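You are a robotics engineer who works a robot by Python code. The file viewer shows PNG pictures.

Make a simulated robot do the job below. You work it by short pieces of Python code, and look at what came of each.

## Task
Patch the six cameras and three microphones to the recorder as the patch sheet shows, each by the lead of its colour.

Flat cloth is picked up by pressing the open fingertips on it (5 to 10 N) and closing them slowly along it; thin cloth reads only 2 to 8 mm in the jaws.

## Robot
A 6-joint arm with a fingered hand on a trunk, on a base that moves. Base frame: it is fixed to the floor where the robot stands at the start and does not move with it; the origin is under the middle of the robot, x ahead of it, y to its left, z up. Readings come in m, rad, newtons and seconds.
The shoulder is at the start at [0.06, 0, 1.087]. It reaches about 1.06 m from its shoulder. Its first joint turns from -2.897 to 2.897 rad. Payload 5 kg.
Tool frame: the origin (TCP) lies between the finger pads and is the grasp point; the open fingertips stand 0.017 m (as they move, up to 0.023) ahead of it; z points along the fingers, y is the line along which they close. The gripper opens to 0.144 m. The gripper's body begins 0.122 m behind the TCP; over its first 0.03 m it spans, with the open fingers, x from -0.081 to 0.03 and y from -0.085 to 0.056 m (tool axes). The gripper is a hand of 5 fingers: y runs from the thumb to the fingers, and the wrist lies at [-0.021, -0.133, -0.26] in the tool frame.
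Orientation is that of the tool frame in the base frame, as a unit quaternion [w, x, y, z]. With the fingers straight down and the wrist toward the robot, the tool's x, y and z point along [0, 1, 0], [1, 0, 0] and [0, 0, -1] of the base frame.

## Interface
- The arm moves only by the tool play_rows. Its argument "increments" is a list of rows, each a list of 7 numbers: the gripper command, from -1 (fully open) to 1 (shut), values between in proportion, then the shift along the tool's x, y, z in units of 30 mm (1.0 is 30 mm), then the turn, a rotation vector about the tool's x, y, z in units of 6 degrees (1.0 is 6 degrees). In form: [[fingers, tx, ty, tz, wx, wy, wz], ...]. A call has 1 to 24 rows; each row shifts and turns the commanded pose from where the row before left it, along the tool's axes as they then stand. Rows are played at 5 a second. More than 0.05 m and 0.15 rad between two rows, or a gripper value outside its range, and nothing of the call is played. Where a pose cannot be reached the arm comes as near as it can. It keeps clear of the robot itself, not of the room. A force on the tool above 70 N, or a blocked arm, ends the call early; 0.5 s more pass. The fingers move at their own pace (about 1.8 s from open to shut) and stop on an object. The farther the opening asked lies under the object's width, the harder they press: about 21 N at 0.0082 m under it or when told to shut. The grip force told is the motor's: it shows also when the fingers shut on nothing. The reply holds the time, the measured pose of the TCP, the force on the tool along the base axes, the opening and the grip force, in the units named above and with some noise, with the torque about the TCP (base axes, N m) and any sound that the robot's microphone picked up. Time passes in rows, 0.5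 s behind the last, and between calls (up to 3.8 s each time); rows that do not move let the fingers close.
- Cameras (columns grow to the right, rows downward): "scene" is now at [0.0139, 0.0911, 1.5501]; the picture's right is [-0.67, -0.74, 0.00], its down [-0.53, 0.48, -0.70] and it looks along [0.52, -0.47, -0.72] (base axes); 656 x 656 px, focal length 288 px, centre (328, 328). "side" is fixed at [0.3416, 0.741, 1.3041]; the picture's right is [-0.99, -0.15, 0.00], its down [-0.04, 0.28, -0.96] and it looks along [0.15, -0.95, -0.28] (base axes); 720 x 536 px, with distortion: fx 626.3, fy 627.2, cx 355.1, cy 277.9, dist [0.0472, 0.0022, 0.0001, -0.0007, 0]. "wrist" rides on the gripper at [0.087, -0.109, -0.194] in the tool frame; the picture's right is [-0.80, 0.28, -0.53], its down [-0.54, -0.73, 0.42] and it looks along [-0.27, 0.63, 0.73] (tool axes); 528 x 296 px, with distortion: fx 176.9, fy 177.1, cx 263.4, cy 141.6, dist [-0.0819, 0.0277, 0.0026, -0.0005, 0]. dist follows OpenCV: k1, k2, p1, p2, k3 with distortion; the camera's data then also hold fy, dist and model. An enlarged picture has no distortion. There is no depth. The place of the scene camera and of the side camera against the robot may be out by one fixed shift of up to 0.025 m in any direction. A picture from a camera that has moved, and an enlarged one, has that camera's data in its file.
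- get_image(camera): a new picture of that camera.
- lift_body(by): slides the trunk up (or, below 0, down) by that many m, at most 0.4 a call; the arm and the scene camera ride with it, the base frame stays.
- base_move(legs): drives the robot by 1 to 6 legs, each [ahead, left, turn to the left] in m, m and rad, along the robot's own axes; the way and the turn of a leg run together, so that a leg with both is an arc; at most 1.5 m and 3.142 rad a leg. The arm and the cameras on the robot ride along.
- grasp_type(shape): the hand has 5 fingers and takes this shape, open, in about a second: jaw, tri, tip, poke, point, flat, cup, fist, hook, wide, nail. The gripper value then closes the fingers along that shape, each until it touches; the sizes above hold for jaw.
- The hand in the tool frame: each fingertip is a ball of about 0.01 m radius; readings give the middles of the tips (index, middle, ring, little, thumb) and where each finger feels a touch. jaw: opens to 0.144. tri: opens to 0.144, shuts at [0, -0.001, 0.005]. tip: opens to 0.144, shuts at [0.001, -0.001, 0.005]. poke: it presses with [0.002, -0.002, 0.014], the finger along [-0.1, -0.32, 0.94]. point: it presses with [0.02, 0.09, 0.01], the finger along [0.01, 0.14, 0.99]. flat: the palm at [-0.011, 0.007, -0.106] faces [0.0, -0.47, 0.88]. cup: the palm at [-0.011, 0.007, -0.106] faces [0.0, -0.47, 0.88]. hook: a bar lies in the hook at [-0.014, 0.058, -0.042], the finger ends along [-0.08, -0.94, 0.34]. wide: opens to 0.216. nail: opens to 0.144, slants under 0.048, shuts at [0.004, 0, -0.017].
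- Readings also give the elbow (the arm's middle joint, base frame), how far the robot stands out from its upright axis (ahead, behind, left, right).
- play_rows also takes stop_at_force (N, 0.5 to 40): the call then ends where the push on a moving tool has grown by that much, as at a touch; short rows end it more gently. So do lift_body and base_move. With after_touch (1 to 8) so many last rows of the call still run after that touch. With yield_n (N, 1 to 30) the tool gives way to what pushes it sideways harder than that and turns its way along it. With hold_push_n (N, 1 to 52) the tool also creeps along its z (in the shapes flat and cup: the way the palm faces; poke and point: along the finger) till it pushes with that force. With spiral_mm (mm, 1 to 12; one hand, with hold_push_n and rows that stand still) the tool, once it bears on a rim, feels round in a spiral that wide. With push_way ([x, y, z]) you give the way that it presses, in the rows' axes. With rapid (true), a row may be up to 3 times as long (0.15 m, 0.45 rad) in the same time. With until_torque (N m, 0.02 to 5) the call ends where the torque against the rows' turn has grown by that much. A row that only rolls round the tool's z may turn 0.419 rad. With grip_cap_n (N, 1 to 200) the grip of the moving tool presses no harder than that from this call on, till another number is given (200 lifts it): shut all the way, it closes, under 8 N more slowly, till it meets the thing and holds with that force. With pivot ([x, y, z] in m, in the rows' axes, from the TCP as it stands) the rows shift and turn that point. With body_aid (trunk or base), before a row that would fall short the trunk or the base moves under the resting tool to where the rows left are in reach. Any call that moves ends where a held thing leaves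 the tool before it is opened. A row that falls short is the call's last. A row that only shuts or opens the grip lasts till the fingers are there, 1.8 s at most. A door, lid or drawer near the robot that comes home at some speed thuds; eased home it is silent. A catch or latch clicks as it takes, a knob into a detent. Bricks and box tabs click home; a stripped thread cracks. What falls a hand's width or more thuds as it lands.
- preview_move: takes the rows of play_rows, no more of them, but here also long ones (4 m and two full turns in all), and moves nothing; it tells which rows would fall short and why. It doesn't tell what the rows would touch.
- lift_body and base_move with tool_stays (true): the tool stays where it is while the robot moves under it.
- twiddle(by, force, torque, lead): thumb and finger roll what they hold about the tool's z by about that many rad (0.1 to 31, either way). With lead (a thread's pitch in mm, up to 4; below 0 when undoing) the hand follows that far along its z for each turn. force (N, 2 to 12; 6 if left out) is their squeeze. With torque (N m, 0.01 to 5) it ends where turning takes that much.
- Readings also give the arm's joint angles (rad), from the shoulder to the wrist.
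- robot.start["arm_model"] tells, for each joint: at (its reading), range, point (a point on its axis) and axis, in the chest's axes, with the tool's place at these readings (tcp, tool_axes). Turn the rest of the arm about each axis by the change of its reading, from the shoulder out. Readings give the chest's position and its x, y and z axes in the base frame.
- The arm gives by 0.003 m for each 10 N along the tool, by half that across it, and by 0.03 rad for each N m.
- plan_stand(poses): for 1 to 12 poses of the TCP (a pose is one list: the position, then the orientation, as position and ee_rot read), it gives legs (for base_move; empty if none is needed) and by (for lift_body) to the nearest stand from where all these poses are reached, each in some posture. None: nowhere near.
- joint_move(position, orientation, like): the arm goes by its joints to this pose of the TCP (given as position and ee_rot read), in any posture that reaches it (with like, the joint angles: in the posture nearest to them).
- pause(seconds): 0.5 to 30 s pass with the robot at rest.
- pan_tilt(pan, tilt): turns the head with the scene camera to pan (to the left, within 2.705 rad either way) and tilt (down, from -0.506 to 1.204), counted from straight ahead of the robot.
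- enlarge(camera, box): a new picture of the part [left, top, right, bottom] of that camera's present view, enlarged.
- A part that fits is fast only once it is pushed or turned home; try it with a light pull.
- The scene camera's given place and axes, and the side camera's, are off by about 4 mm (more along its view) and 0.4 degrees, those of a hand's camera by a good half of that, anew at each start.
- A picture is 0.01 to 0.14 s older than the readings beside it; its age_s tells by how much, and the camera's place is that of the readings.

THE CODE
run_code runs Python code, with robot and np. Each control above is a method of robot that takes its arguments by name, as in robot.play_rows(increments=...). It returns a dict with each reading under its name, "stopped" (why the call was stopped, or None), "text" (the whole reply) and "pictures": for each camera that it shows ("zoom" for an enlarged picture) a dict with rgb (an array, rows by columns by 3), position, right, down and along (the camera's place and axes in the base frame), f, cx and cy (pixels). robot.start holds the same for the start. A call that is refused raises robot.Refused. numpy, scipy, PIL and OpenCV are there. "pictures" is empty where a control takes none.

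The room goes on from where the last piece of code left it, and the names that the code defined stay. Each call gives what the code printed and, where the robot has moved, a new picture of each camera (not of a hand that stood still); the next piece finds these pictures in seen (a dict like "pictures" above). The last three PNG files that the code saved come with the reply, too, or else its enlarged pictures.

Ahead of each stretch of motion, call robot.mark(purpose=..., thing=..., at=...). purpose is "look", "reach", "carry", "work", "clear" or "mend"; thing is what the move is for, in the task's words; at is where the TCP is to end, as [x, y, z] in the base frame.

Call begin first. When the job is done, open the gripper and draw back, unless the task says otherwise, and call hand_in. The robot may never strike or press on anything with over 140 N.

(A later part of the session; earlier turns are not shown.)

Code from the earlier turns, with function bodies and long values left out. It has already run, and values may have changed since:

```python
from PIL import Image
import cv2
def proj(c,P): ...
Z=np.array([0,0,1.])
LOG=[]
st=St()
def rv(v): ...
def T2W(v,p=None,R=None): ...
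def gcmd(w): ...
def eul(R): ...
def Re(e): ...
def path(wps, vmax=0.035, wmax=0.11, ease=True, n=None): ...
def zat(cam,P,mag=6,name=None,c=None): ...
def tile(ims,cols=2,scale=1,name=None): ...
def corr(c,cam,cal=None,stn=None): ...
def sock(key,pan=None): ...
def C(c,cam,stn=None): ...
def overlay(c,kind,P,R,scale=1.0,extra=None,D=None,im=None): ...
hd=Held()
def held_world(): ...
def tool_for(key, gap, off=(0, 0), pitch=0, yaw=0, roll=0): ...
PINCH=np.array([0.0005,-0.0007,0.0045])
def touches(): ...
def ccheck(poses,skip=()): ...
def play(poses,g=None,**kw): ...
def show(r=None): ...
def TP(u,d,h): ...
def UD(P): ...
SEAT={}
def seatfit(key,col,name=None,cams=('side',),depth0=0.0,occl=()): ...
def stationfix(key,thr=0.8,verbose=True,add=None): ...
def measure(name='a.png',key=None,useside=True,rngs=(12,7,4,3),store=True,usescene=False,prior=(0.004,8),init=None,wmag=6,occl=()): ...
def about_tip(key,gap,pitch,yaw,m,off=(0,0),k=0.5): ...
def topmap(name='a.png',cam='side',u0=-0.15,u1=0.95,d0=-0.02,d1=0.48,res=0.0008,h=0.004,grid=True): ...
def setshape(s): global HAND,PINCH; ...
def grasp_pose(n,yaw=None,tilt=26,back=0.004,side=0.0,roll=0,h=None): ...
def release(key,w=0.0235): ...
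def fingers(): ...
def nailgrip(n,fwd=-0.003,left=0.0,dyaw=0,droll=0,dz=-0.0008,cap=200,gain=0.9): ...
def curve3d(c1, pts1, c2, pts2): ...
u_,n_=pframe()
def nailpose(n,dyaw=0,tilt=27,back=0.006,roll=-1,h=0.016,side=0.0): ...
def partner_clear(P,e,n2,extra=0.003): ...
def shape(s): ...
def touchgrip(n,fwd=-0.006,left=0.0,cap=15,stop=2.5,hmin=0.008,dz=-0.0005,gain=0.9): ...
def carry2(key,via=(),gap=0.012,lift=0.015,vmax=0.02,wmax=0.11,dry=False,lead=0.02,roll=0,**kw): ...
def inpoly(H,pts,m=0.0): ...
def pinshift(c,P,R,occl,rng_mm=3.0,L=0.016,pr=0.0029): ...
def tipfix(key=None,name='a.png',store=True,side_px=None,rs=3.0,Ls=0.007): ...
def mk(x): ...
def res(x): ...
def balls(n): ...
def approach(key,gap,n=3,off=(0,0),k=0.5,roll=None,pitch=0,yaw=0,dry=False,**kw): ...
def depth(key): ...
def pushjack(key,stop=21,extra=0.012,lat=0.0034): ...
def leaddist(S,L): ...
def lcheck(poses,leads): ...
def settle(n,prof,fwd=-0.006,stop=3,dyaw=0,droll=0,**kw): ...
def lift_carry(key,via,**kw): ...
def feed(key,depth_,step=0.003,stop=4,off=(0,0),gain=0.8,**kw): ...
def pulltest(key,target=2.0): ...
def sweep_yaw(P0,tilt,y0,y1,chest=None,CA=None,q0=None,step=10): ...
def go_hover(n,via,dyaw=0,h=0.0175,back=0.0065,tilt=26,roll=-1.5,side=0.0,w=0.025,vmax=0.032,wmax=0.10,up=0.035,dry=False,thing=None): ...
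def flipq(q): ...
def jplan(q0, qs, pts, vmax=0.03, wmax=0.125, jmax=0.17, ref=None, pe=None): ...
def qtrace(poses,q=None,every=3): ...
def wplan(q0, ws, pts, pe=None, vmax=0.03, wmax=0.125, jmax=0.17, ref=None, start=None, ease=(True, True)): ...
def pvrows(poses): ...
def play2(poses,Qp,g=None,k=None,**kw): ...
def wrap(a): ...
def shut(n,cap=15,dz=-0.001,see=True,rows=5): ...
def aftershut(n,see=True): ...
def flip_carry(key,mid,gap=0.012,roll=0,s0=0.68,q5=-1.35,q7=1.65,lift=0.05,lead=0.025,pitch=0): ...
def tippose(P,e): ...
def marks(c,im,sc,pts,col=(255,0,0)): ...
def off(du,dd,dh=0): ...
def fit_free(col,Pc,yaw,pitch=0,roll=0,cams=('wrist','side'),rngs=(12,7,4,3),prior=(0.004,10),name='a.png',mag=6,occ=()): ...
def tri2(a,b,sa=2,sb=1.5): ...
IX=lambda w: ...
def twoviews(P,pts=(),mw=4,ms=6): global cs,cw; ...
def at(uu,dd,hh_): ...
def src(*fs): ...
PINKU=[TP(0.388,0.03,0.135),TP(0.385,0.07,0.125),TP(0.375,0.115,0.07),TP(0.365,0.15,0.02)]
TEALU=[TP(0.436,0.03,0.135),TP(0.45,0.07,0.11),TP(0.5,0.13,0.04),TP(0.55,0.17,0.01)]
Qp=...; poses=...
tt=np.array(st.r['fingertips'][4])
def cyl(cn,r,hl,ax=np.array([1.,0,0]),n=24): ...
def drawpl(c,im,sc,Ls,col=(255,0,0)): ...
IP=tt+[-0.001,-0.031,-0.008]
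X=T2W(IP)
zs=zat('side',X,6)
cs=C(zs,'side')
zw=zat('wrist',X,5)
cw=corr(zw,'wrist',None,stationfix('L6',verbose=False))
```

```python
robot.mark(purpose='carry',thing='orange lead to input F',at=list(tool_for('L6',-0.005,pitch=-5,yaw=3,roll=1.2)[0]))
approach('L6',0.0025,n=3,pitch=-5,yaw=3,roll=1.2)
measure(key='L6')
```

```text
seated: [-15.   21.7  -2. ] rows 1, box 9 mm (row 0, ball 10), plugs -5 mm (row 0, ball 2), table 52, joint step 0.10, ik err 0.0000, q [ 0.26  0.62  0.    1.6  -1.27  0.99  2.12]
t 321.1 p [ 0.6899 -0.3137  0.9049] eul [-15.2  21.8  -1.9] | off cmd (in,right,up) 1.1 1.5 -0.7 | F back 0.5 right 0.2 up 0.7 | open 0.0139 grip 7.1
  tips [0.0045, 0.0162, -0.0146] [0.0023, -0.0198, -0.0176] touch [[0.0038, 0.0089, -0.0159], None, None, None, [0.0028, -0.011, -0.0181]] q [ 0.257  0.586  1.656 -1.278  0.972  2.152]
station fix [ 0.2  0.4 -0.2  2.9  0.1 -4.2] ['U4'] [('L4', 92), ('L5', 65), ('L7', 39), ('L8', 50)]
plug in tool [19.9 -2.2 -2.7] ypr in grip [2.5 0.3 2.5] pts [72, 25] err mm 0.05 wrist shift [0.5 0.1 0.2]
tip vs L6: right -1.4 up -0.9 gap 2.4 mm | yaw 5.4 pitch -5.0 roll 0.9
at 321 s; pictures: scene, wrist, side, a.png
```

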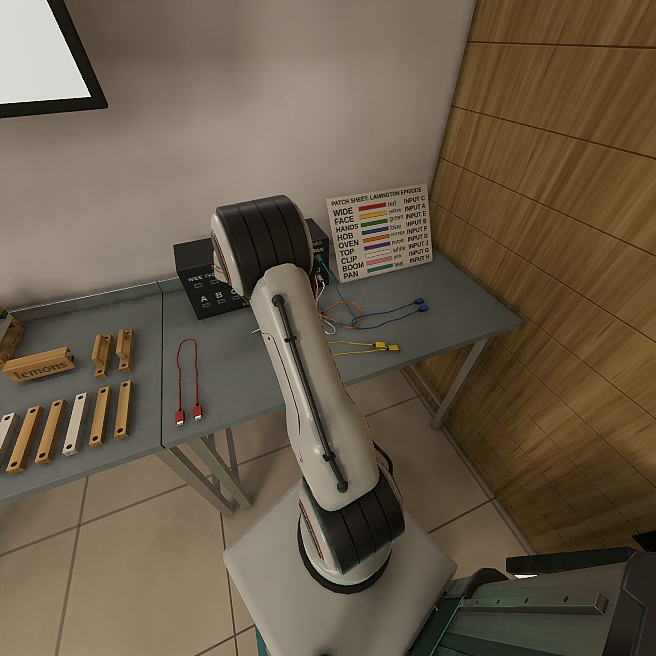

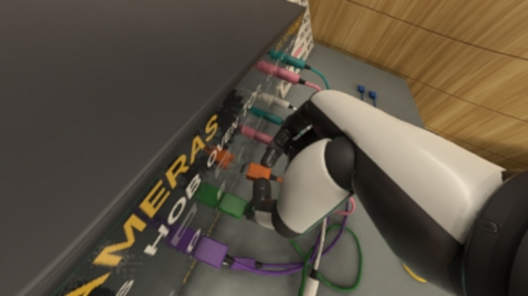

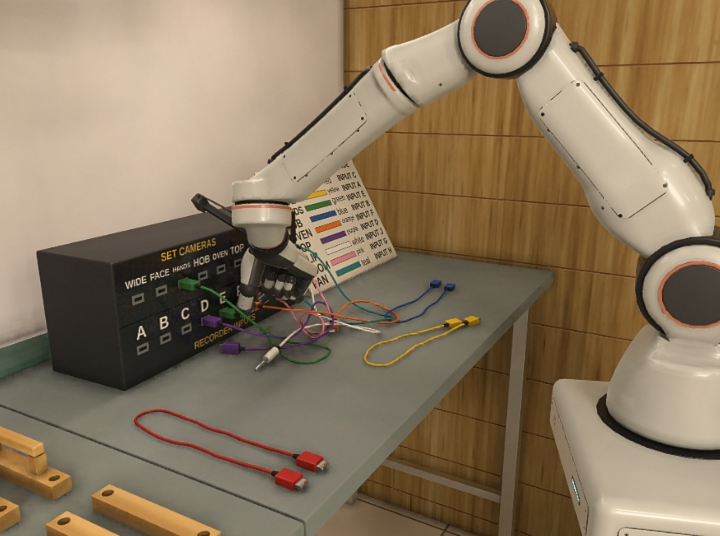

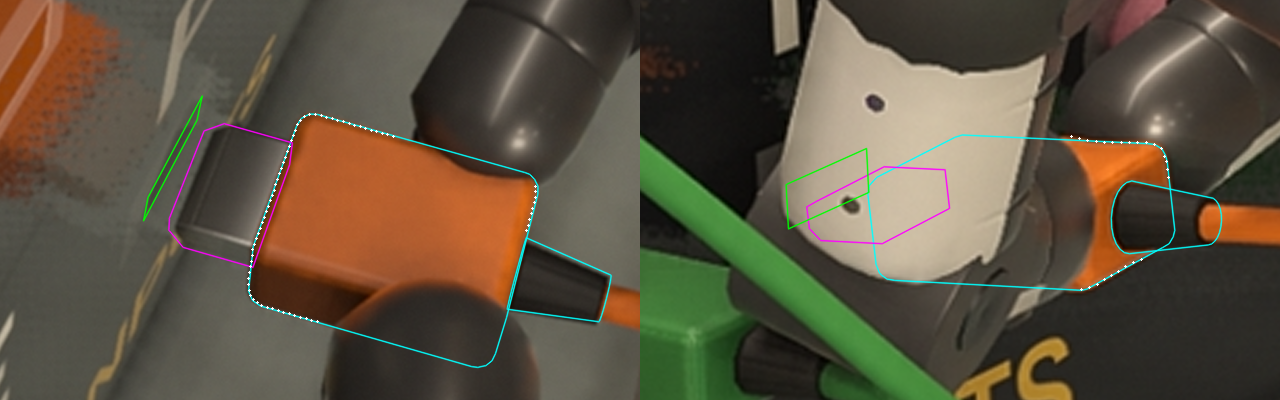

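```python
approach('L6',0.0012,n=2,pitch=-5,yaw=4,roll=1.0,k=0.9,grip_cap_n=200)
measure(key='L6')
```

```text
seated: [-16.7  21.7  -1.8] rows 1, box 9 mm (row 0, ball 0), plugs -5 mm (row 0, ball 2), table 53, joint step 0.08, ik err 0.0000, q [ 0.25  0.63  0.    1.58 -1.26  1.02  2.12]
t 322.1 p [ 0.6903 -0.3139  0.9058] eul [-16.8  21.8  -1.8] | off cmd (in,right,up) 0.4 0.7 -0.6 | F back 0.8 right 1.0 up 0.6 | open 0.013 grip 9.8
  tips [0.0037, 0.0165, -0.0141] [0.0033, -0.0187, -0.0179] touch [[0.0044, 0.0088, -0.0148], None, None, None, [0.0027, -0.0112, -0.0169]] q [ 0.253  0.595  1.639 -1.271  1.     2.149]
station fix [ 0.2 -0.2  1.3  2.2 -1.2 -5.4] [] [('L4', 94), ('L5', 59), ('L7', 44), ('L8', 52)]
plug in tool [19.8 -1.5 -1.9] ypr in grip [ 2.2 -0.3  2.9] pts [69, 26] err mm 0.05 wrist shift [0.6 0.1 0.1]
tip vs L6: right 0.2 up -0.8 gap 1.6 mm | yaw 3.6 pitch -5.5 roll 1.4
at 322 s; pictures: scene, wrist, side, a.png
```

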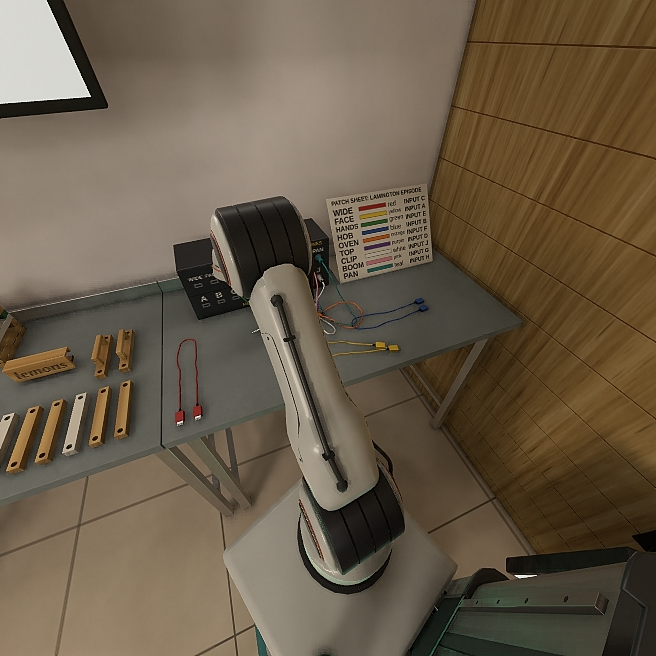

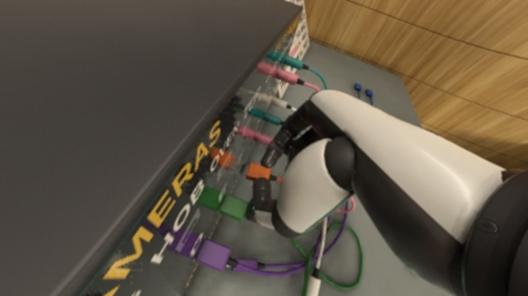

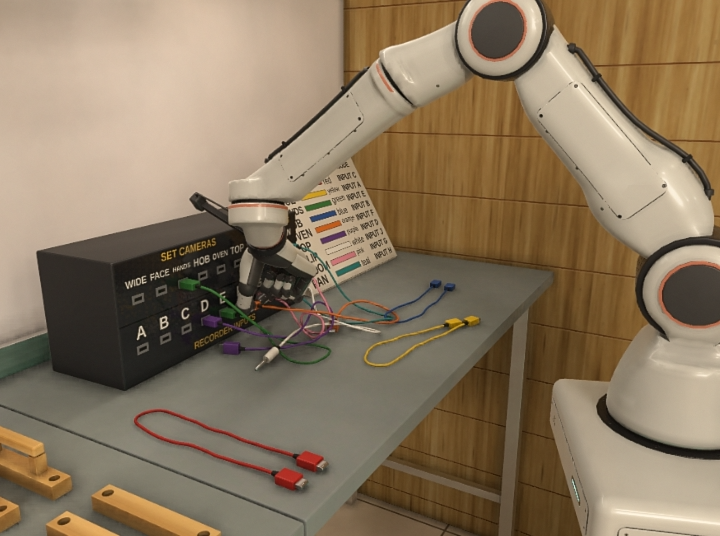

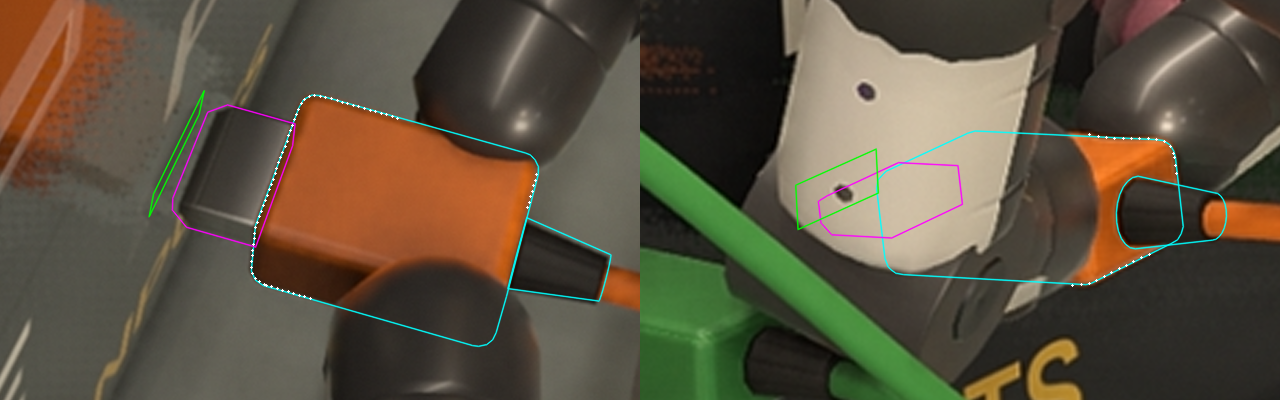

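```python
robot.mark(purpose='work',thing='orange plug into input F',at=list(st.p+n_*0.008))
r=feed('L6',0.0075,step=0.002,stop=8,gain=0.8,off=(0,-0.0001)); show(); print(r.get('heard'))
measure(key='L6'); touches()
```

```text
t 324.0 p [ 0.6964 -0.3164  0.9084] eul [-16.8  21.8  -1.8] | off cmd (in,right,up) -2.2 1.2 1.4 | F back 6.5 right 0.3 up 0.9 | open 0.0125 grip 21.0
  tips [0.0037, 0.0165, -0.0141] [0.0007, -0.0182, -0.0175] touch [[0.0006, 0.0088, -0.0123], None, None, None, [-0.0004, -0.012, -0.0141]] q [ 0.257  0.609  1.609 -1.264  1.009  2.128]
None
station fix [-0.7  0.3  0.6  3.5  0.1 -4.5] [] [('L4', 96), ('L5', 52), ('L7', 27), ('L8', 50)]
plug in tool [18.  -2.  -1.2] ypr in grip [ 5.6 -2.9  3. ] pts [70, 23] err mm 0.05 wrist shift [0.5 0.1 0.1]
tip vs L6: right -0.4 up -0.0 gap -3.3 mm | yaw 7.0 pitch -8.2 roll 1.8
 finger 0 in plug frame: touch [-21.5  -8.7   1.4] ball [-20.5 -16.4   4.9]
 finger 4 in plug frame: touch [-21.3  12.2   1.4] ball [-21.4  18.6   4.6]
at 324 s; pictures: scene, wrist, side, a.png
```

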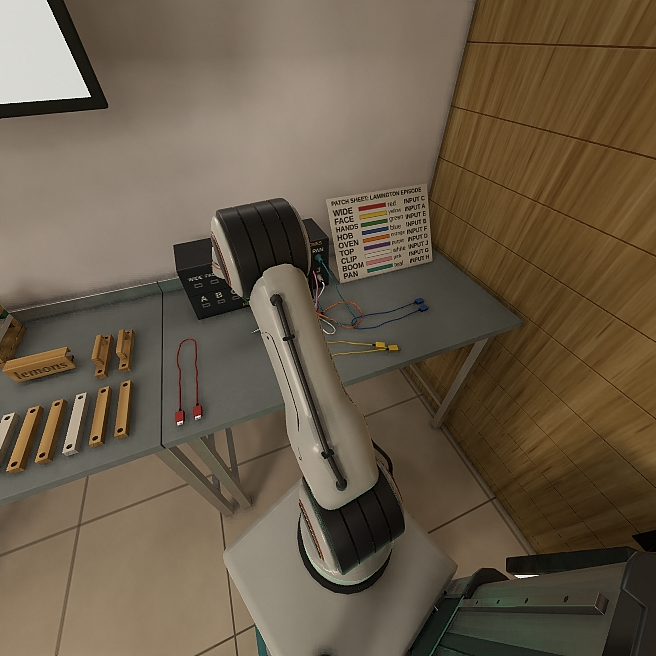

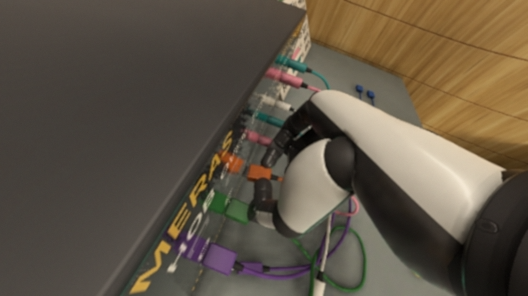

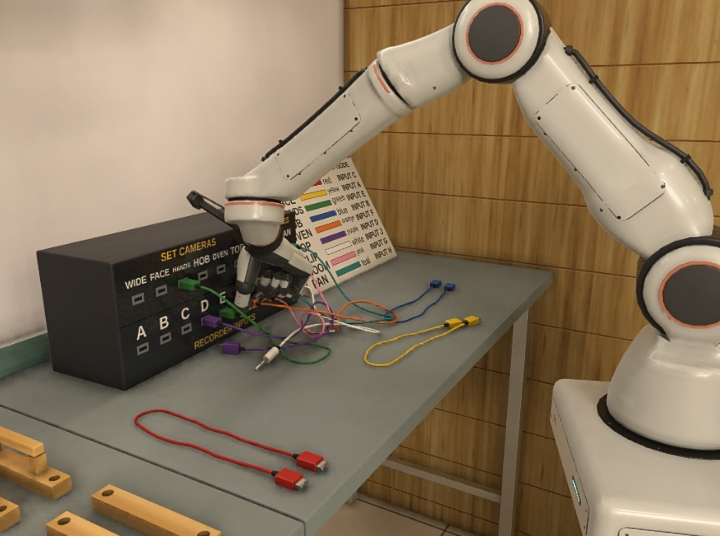

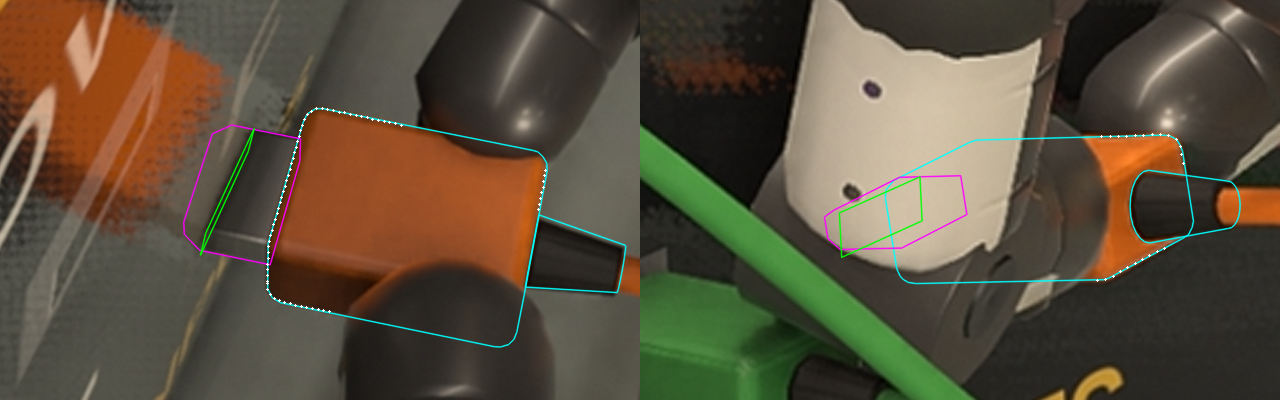

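```python
def thumbgap(key,dP=np.zeros(3),dR=np.eye(3),about=None):
    tt=np.array(st.r['fingertips'][4]); a=T2W(tt); b=T2W(tt+[-0.003,-0.032,-0.007]); about=T2W(PINCH) if about is None else about
    S=np.array([a+(b-a)*s for s in np.linspace(0,1,21)]); S=(S-about)@dR.T+about+dP; O=sock(key)
    X=np.c_[(S-O)@u_,-(S-O)@n_,S[:,2]-O[2]]; e=np.abs(X-[0,0.014,0])-[0.008,0.012,0.004]
    d=np.linalg.norm(np.maximum(e,0),axis=1)-0.002; return round((d.min()-0.0105)*1000,1),int(d.argmin())
print(thumbgap('L5'))
for l,dn,f_ in((0,0,2),(2,0,2),(2,1,2),(2,2,2),(2,1,3),(3,2,4)):
    print(l,dn,f_,thumbgap('L5',(-u_*l-Z*dn+n_*f_)/1000),thumbgap('L5',(-u_*l-Z*dn+n_*f_)/1000,rv(Z*np.radians(4))))
X=T2W(np.array(st.r['fingertips'][4])+[-0.003,-0.032,-0.007])
zs=zat('side',X,6); cs=C(zs,'side'); zw=zat('wrist',X+n_*0.01,5); cw=corr(zw,'wrist',None,stationfix('L6',verbose=False))
for c,sc,nm in((cs,1.6,'a.png'),(cw,2.0,'b.png')):
    c2=dict(c); c2['rgb']=np.clip(c['rgb']*1.4,0,255).astype(np.uint8)
    Image.fromarray(overlay(c2,'hdmi',SEAT['L5'][1],SEAT['L5'][2],sc)).save(nm)
```

```text
(np.float64(-0.8), 14)
0 0 2 (np.float64(-1.9), 14) (np.float64(-0.1), 14)
2 0 2 (np.float64(-2.3), 13) (np.float64(-0.7), 13)
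2 1 2 (np.float64(-3.2), 13) (np.float64(-1.4), 13)
2 2 2 (np.float64(-4.0), 13) (np.float64(-2.0), 13)
2 1 3 (np.float64(-3.7), 13) (np.float64(-2.0), 13)
3 2 4 (np.float64(-5.2), 13) (np.float64(-3.6), 13)
at 324 s; pictures: a.png, b.png
```

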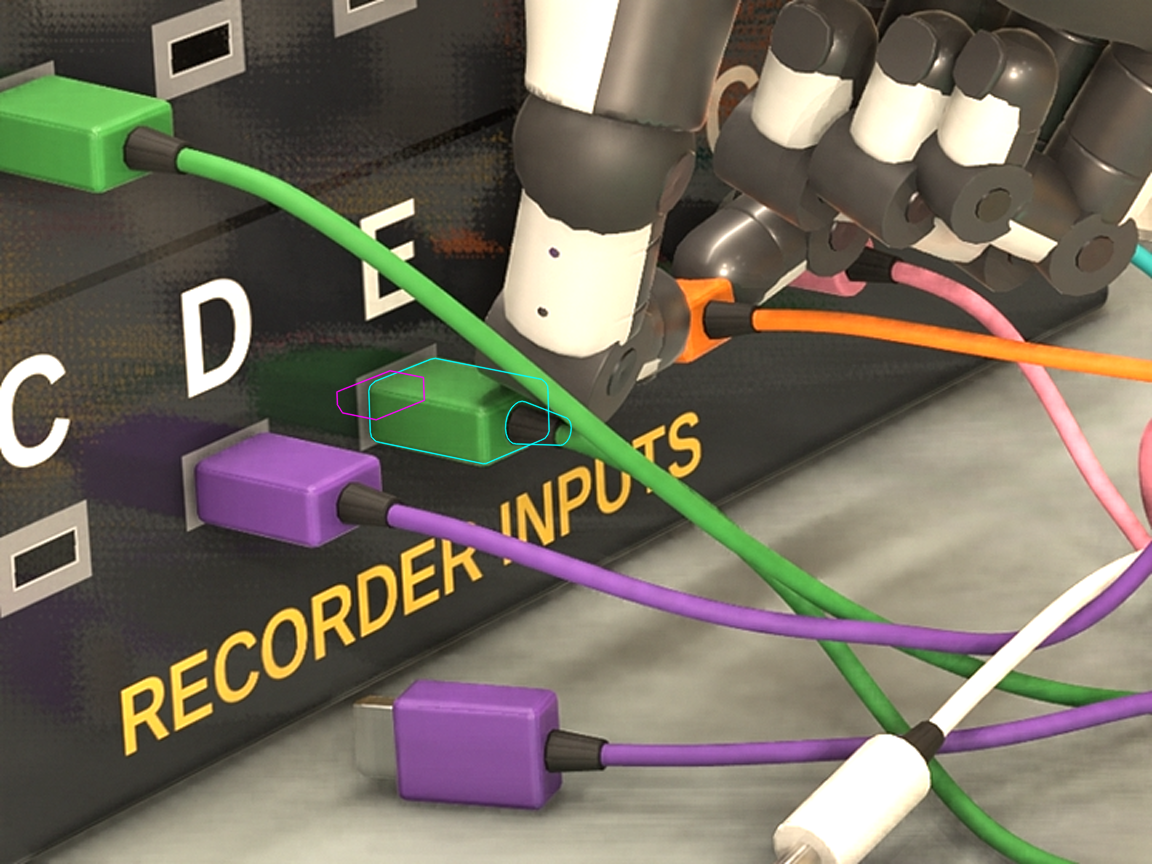

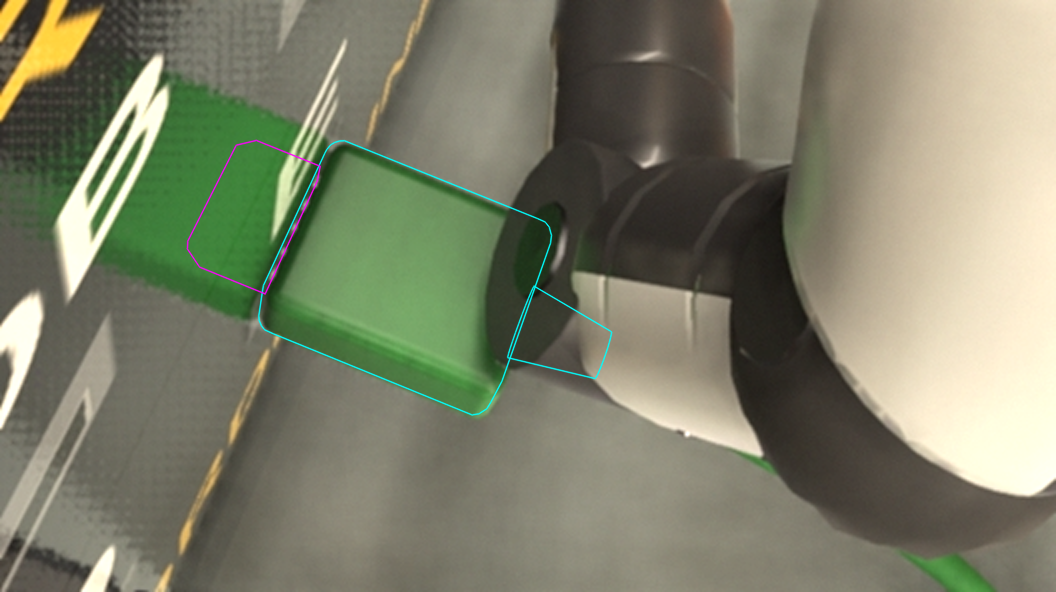

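```python
def turnpush(dyaw,fwd,left=0,up=0,droll=0,dtilt=0,n=3,stop=6,lead=1.5,**kw):
    pin=st.cp+st.cR@PINCH; e=eul(st.cR); poses=[]
    for i in range(n):
        s=(i+1)/n; sr=min(1,s*lead); Q=Re(e+np.array([dyaw,dtilt,droll])*sr)
        poses.append((pin+n_*fwd*s-u_*left*sr+Z*up*sr-Q@PINCH,Q))
    r=play(poses,stop_at_force=stop,**kw); show(); return r
r=turnpush(6,0.0035,left=0.003,up=-0.0005)
measure(key='L6'); touches(); print(thumbgap('L5'))
```

```text
STOPPED: stopped in row 3: the force on the tool changed by as much as was asked; the commanded pose now lies on the ro
t 325.2 p [ 0.6981 -0.3167  0.9071] eul [-12.8  21.7  -1.8] | off cmd (in,right,up) -0.1 0.1 0.1 | F back 4.3 right 1.8 up 0.5 | open 0.0128 grip 21.3
  tips [0.0037, 0.0165, -0.0141] [0.0018, -0.0191, -0.018] touch [[0.0011, 0.0103, -0.0115], None, None, None, [-0.0009, -0.0106, -0.012]] q [ 0.271  0.588  1.644 -1.265  0.932  2.114]
station fix [-0.8  0.2  0.   5.1  0.3 -0.7] [] [('L4', 94), ('L5', 52), ('L7', 15), ('L8', 26)]
plug in tool [18.4 -0.8 -2. ] ypr in grip [ 2.2 -2.   3.9] pts [70, 23] err mm 0.04 wrist shift [0.4 0.1 0.1]
tip vs L6: right -0.8 up -0.2 gap -5.1 mm | yaw 7.6 pitch -7.4 roll 2.4
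 finger 0 in plug frame: touch [-20.2 -10.3   0.5] ball [-19.4 -16.3   4.5]
 finger 4 in plug frame: touch [-21.3  10.6  -1.4] ball [-21.6  19.5   4.6]
(np.float64(-1.0), 13)
at 325 s; pictures: scene, wrist, side, a.png
```

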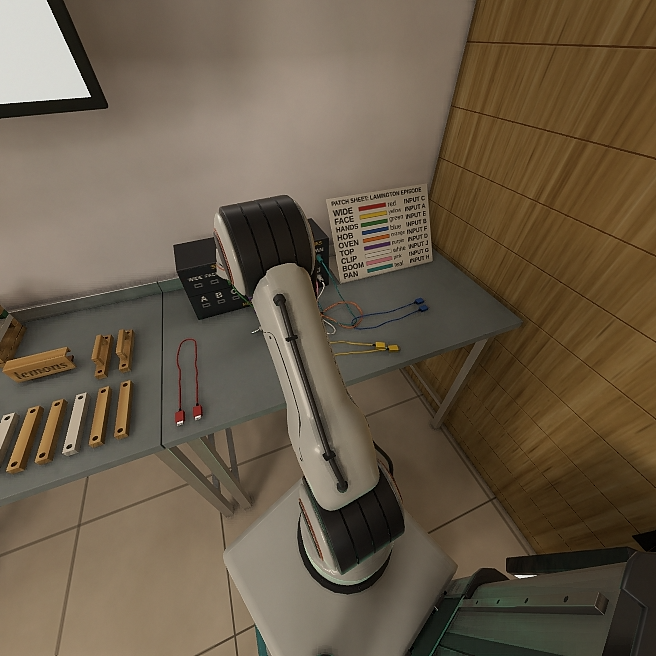

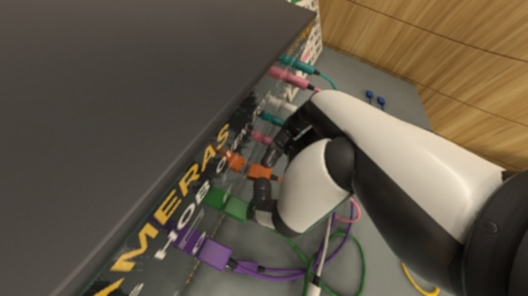

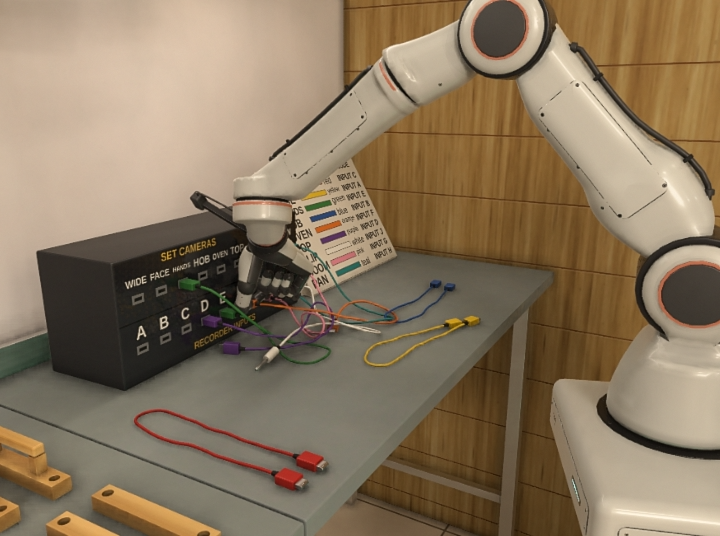

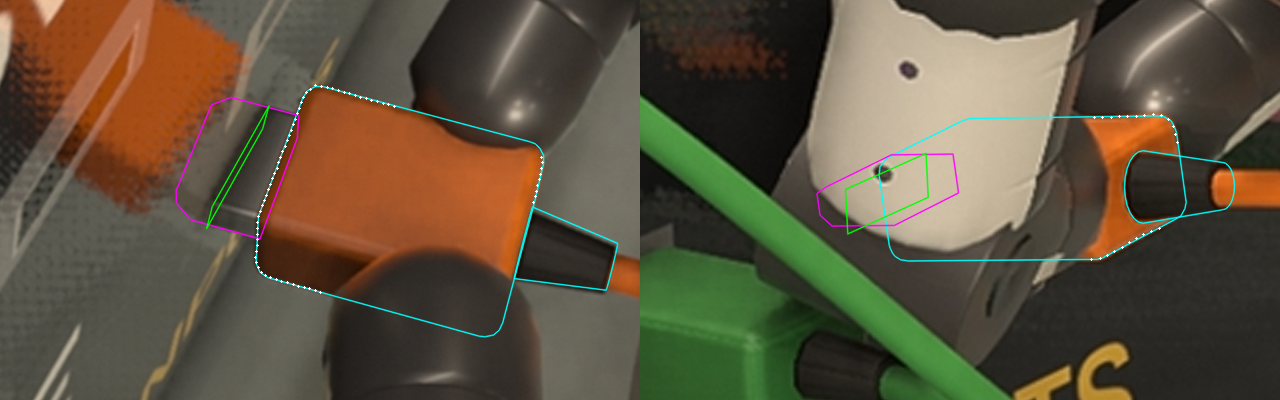

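```python
r=turnpush(2,0.0035,left=0.0018,up=0.0,n=2,stop=9)
measure(key='L6'); touches(); print(thumbgap('L5'))
```

```text
t 326.0 p [ 0.6983 -0.3166  0.9069] eul [-11.3  21.7  -1.6] | off cmd (in,right,up) -3.5 1.8 -0.1 | F back 10.1 right 4.7 up 0.7 | open 0.0128 grip 20.7
  tips [0.004, 0.0165, -0.0147] [0.0032, -0.0192, -0.0179] touch [[0.0005, 0.0103, -0.0126], None, None, None, [-0.0006, -0.01, -0.0132]] q [ 0.274  0.583  1.653 -1.264  0.906  2.108]
station fix [-0.3 -0.5  1.3  1.  -0.2 -0.6] [] [('L4', 93), ('L5', 52), ('L7', 11), ('L8', 21)]
plug in tool [18.5 -0.2 -2.3] ypr in grip [ 0.6 -1.5  3.4] pts [67, 24] err mm 0.05 wrist shift [0.4 0.1 0.2]
tip vs L6: right -0.8 up -0.1 gap -5.2 mm | yaw 7.6 pitch -6.8 roll 2.0
 finger 0 in plug frame: touch [-20.8 -10.3   1.1] ball [-18.8 -16.3   5. ]
 finger 4 in plug frame: touch [-21.9  10.   -0.1] ball [-20.7  19.5   5.3]
(np.float64(-1.0), 13)
at 326 s; pictures: scene, wrist, side, a.png
```

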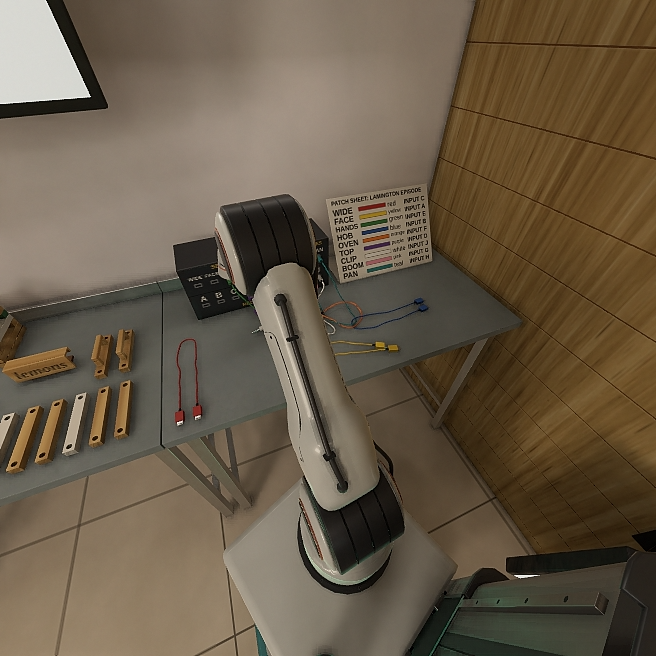

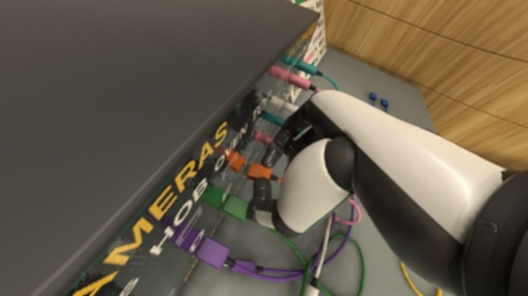

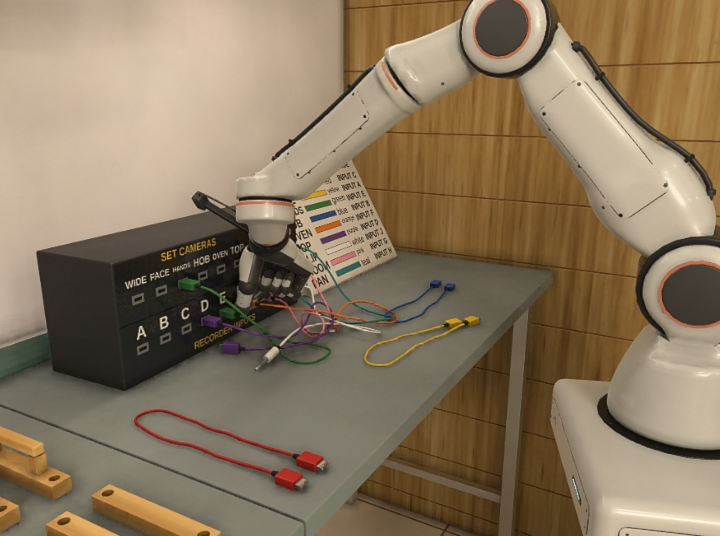

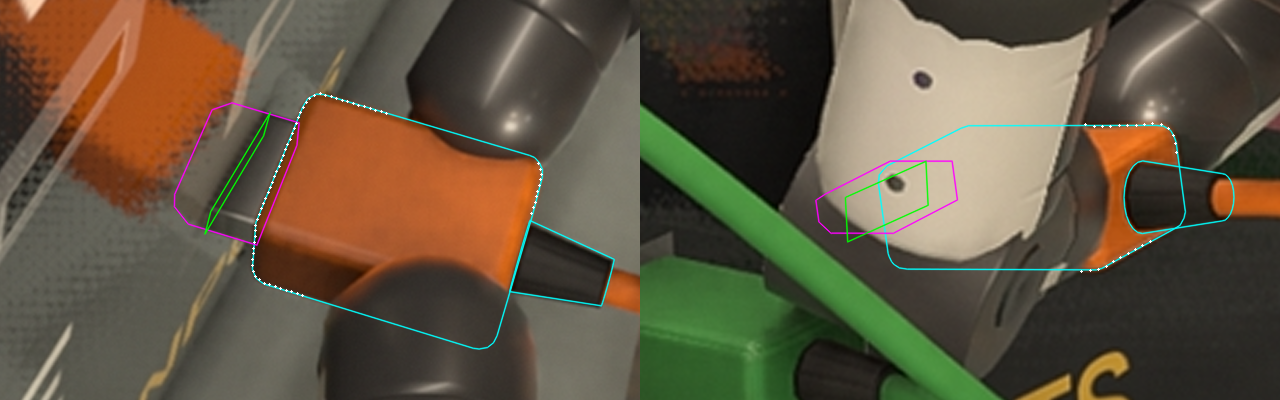

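```python
print({k:v for k,v in st.r.items() if 'torque' in k or 'force' in k})
X=T2W(np.array(st.r['fingertips'][4])+[-0.003,-0.032,-0.007])
zs=zat('side',X,6); cs=C(zs,'side'); zw=zat('wrist',X+n_*0.012,4); cw=corr(zw,'wrist',None,stationfix('L6',verbose=False))
for c,sc,nm in((cs,1.8,'a.png'),(cw,2.2,'b.png')):
    c2=dict(c); c2['rgb']=np.clip(c['rgb']*1.4,0,255).astype(np.uint8)
    im=overlay(c2,'hdmi',SEAT['L5'][1],SEAT['L5'][2],sc); im=overlay(c2,'hdmi',SEAT['L4'][1],SEAT['L4'][2],sc,im=im)
    Image.fromarray(im).save(nm)
for r_ in LOG[-6:]:
    F=np.array(r_['ft_force']); T=np.array(r_.get('ft_torque',[0,0,0])); print(r_['t'],np.round([-F@n_,F@u_,F[2]],1),np.round([T@n_,T@u_,T[2]],3))
```

```text
{'ft_force': [-11.1, -1.1, 0.7], 'ft_torque': [0.02, -0.13, -0.1], 'finger_force': 20.7}
319.7 [-0.7  0.2 -0.6] [-0.013 -0.006  0.05 ]
321.1 [0.5 0.2 0.7] [ 0.069 -0.013  0.05 ]
322.1 [0.8 1.  0.6] [0.035 0.009 0.   ]
324.0 [6.5 0.3 0.9] [0.029 0.085 0.04 ]
325.2 [4.3 1.8 0.5] [ 0.08   0.078 -0.01 ]
326.0 [10.1  4.7  0.7] [ 0.061  0.116 -0.1  ]
at 326 s; pictures: a.png, b.png
```

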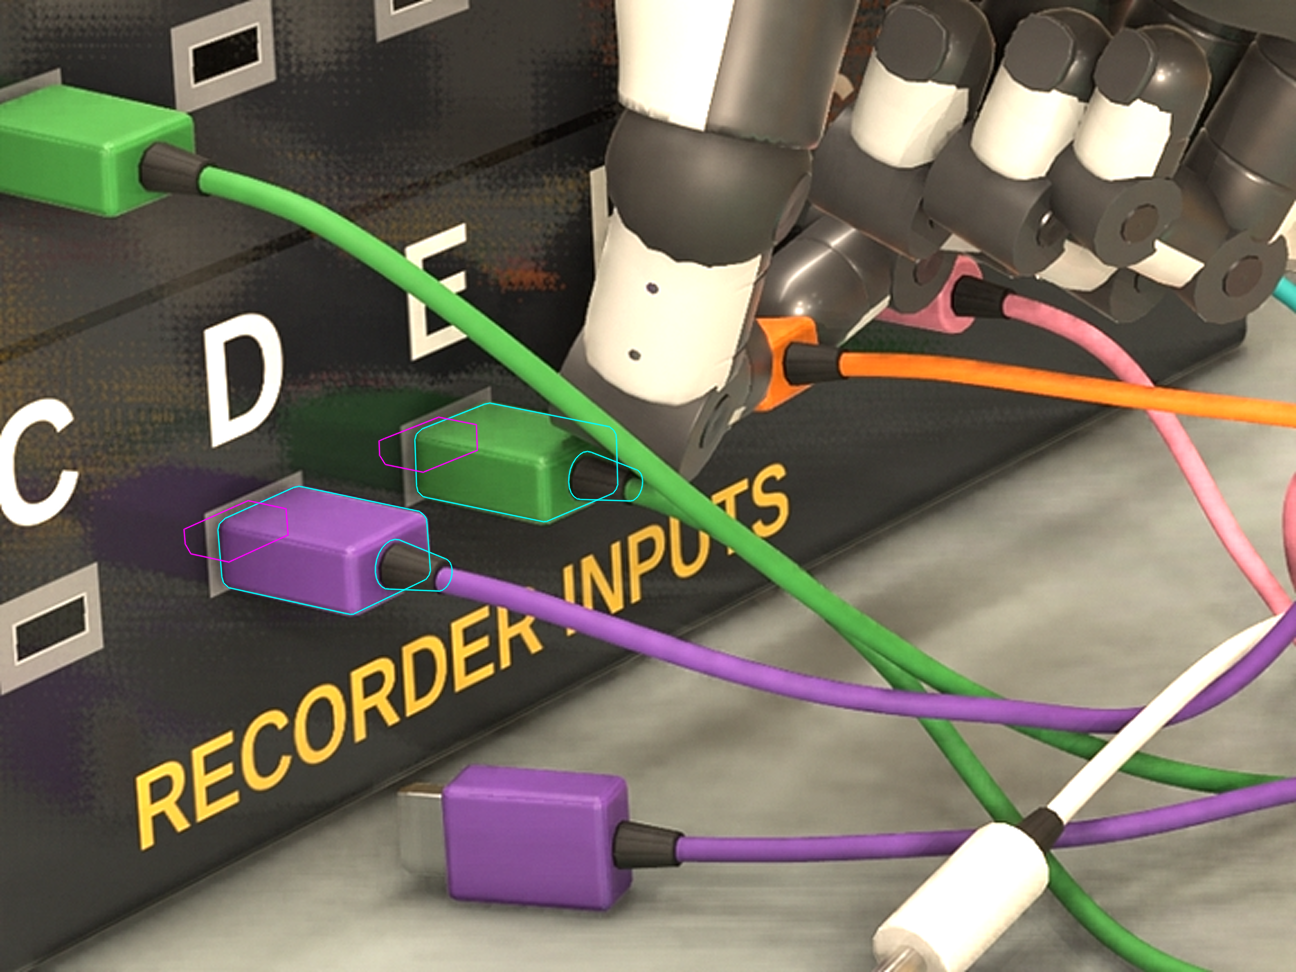

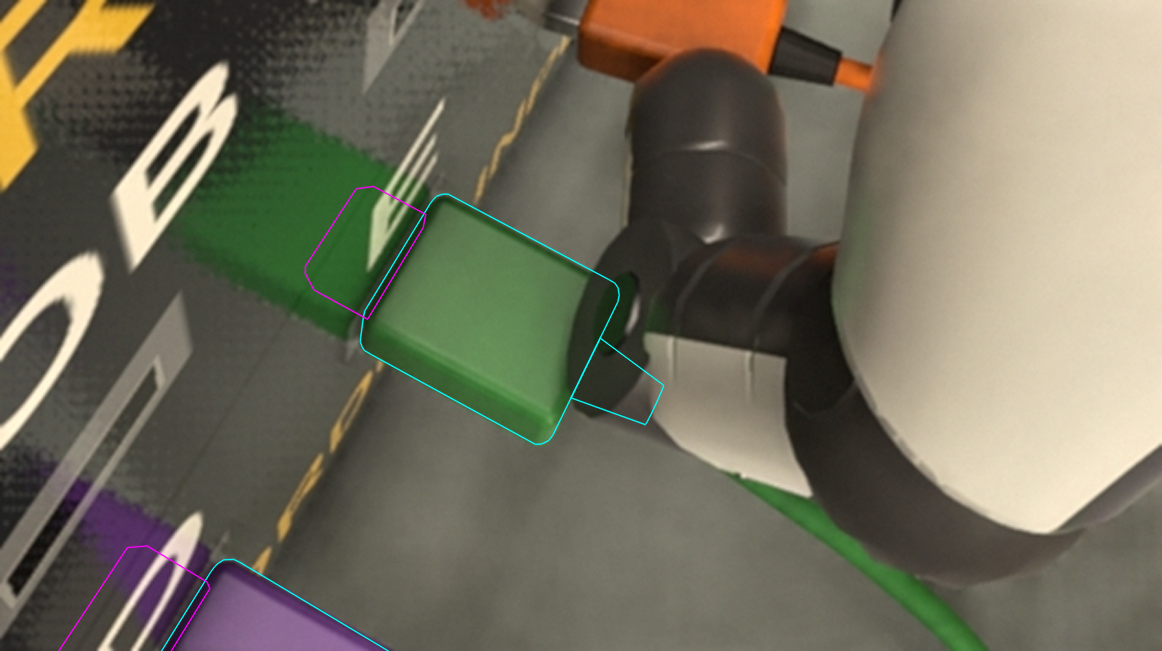

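```python
Pw,Rw=held_world(); HW=(Pw.copy(),Rw.copy())
robot.mark(purpose='reach',thing='orange plug in input F, regrip to push it home',at=list(st.p+Z*0.022))
P0=st.p+n_*0.0004+Z*0.0003
r=play([((st.cp+P0)/2,st.cR),(P0,st.cR),(P0,st.cR)],[1,1,gcmd(0.0235)]); show()
e0=eul(st.cR); want=Pw+Rw@[-0.019,0,0]; et=[-17.0,24,0]
Pt,_=tippose(want,et)
poses=path([(st.cp+Z*0.012-n_*0.002,e0),(Pt+Z*0.028-n_*0.010,et)],vmax=0.02); ccheck(poses)
r=play(poses); show()
im=seatfit('L6','orange','a.png',cams=('side','wrist'),depth0=0.005)
```

```text
t 327.9 p [ 0.6996 -0.3171  0.9079] eul [-11.   21.7  -1.4] | off cmd (in,right,up) 1.0 0.0 0.7 | F back 0.9 right 2.3 up 3.7 | open 0.0241 grip 0.1
  tips [0.0038, 0.0218, -0.0158] [0.0023, -0.0246, -0.019] touch [None, None, None, None, [0.0028, -0.0415, -0.0116]] q [ 0.278  0.579  1.655 -1.26   0.897  2.101]
rows 5, box 14 mm (row 0, ball 10), plugs 3 mm (row 0, ball 2), table 60, joint step 0.03, ik err 0.0001, q [ 0.27  0.49  0.    1.68 -1.22  0.98  2.11]
t 329.4 p [ 0.6862 -0.3107  0.9498] eul [-16.1  24.2  -0.2] | off cmd (in,right,up) 1.5 -2.4 -0.2 | F back 0.3 right -0.1 up -0.1 | open 0.0238 grip 0.0
  tips [0.0038, 0.0218, -0.0158] [0.003, -0.0233, -0.0181] touch None q [ 0.265  0.49   1.688 -1.232  0.97   2.112]
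L6 orange gap to panel 3.9 mm, right -1.0 up 1.4, yaw 8.0 pitch -5.4 roll 1.2 [74, 103]
at 329 s; pictures: scene, wrist, side, a.png
```

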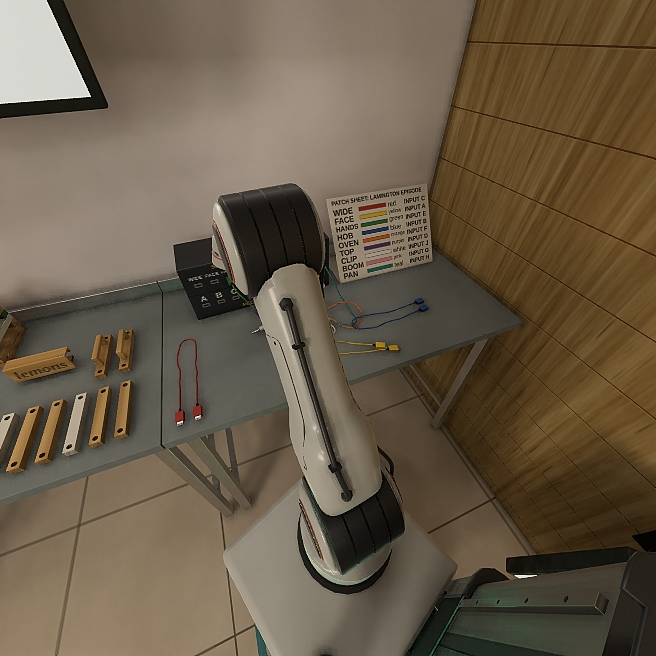

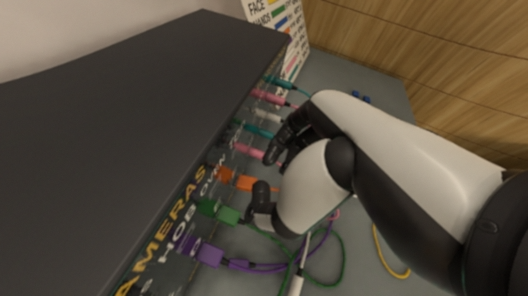

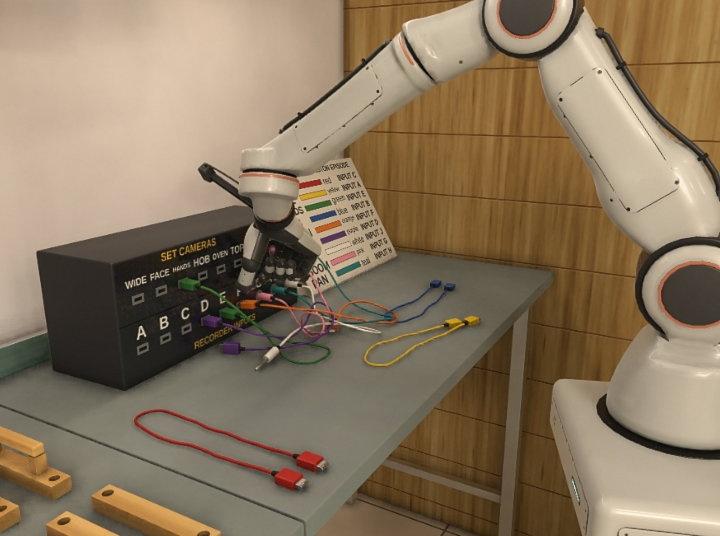

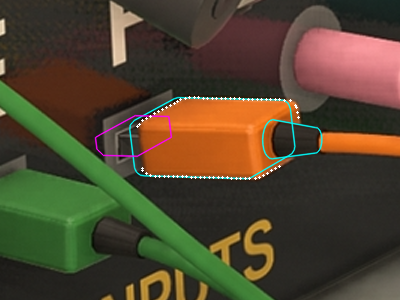

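```python
old=SEAT['L5']; a=seatfit('L5','green'); b=seatfit('L4','purple'); tile([a,b],2,1,'b.png')
shape('tip'); r=play([(st.cp,st.cR)],gcmd(0.025)); show()
hd.col='orange'
P,R=measure(key='L6',init=HW,store=False); HW=(P.copy(),R.copy())
```

```text
L5 green gap to panel 0.2 mm, right 0.0 up -0.0, yaw -0.2 pitch 2.4 roll 1.2 [75]
L4 purple gap to panel 0.4 mm, right 0.0 up 0.2, yaw -0.5 pitch 0.6 roll -0.3 [92]
t 332.6 p [ 0.6859 -0.3108  0.95  ] eul [-16.   24.1  -0.3] | off cmd (in,right,up) 1.2 -2.2 0.0 | F back -0.2 right -0.1 up 0.0 | open 0.0249 grip 0.0
  tips [0.002, 0.0147, 0.0047] [0.0014, -0.0195, 0.0028] touch None q [ 0.265  0.49   1.688 -1.23   0.97   2.11 ]
station fix [-0.5 -0.8  0.5  1.4  5.1 -2.6] ['U4', 'U5'] [('L4', 81), ('L5', 71), ('L7', 27), ('L8', 44)]
plug in tool [12.8  0.  43. ] ypr in grip [ 5.1 -2.2  1.1] pts [85, 84] err mm 0.03 wrist shift [0.3 0.1 0.1]
tip vs L6: right -1.0 up 0.3 gap -4.6 mm | yaw 7.9 pitch -5.2 roll 1.0
at 333 s; pictures: scene, wrist, side, b.png, a.png
```

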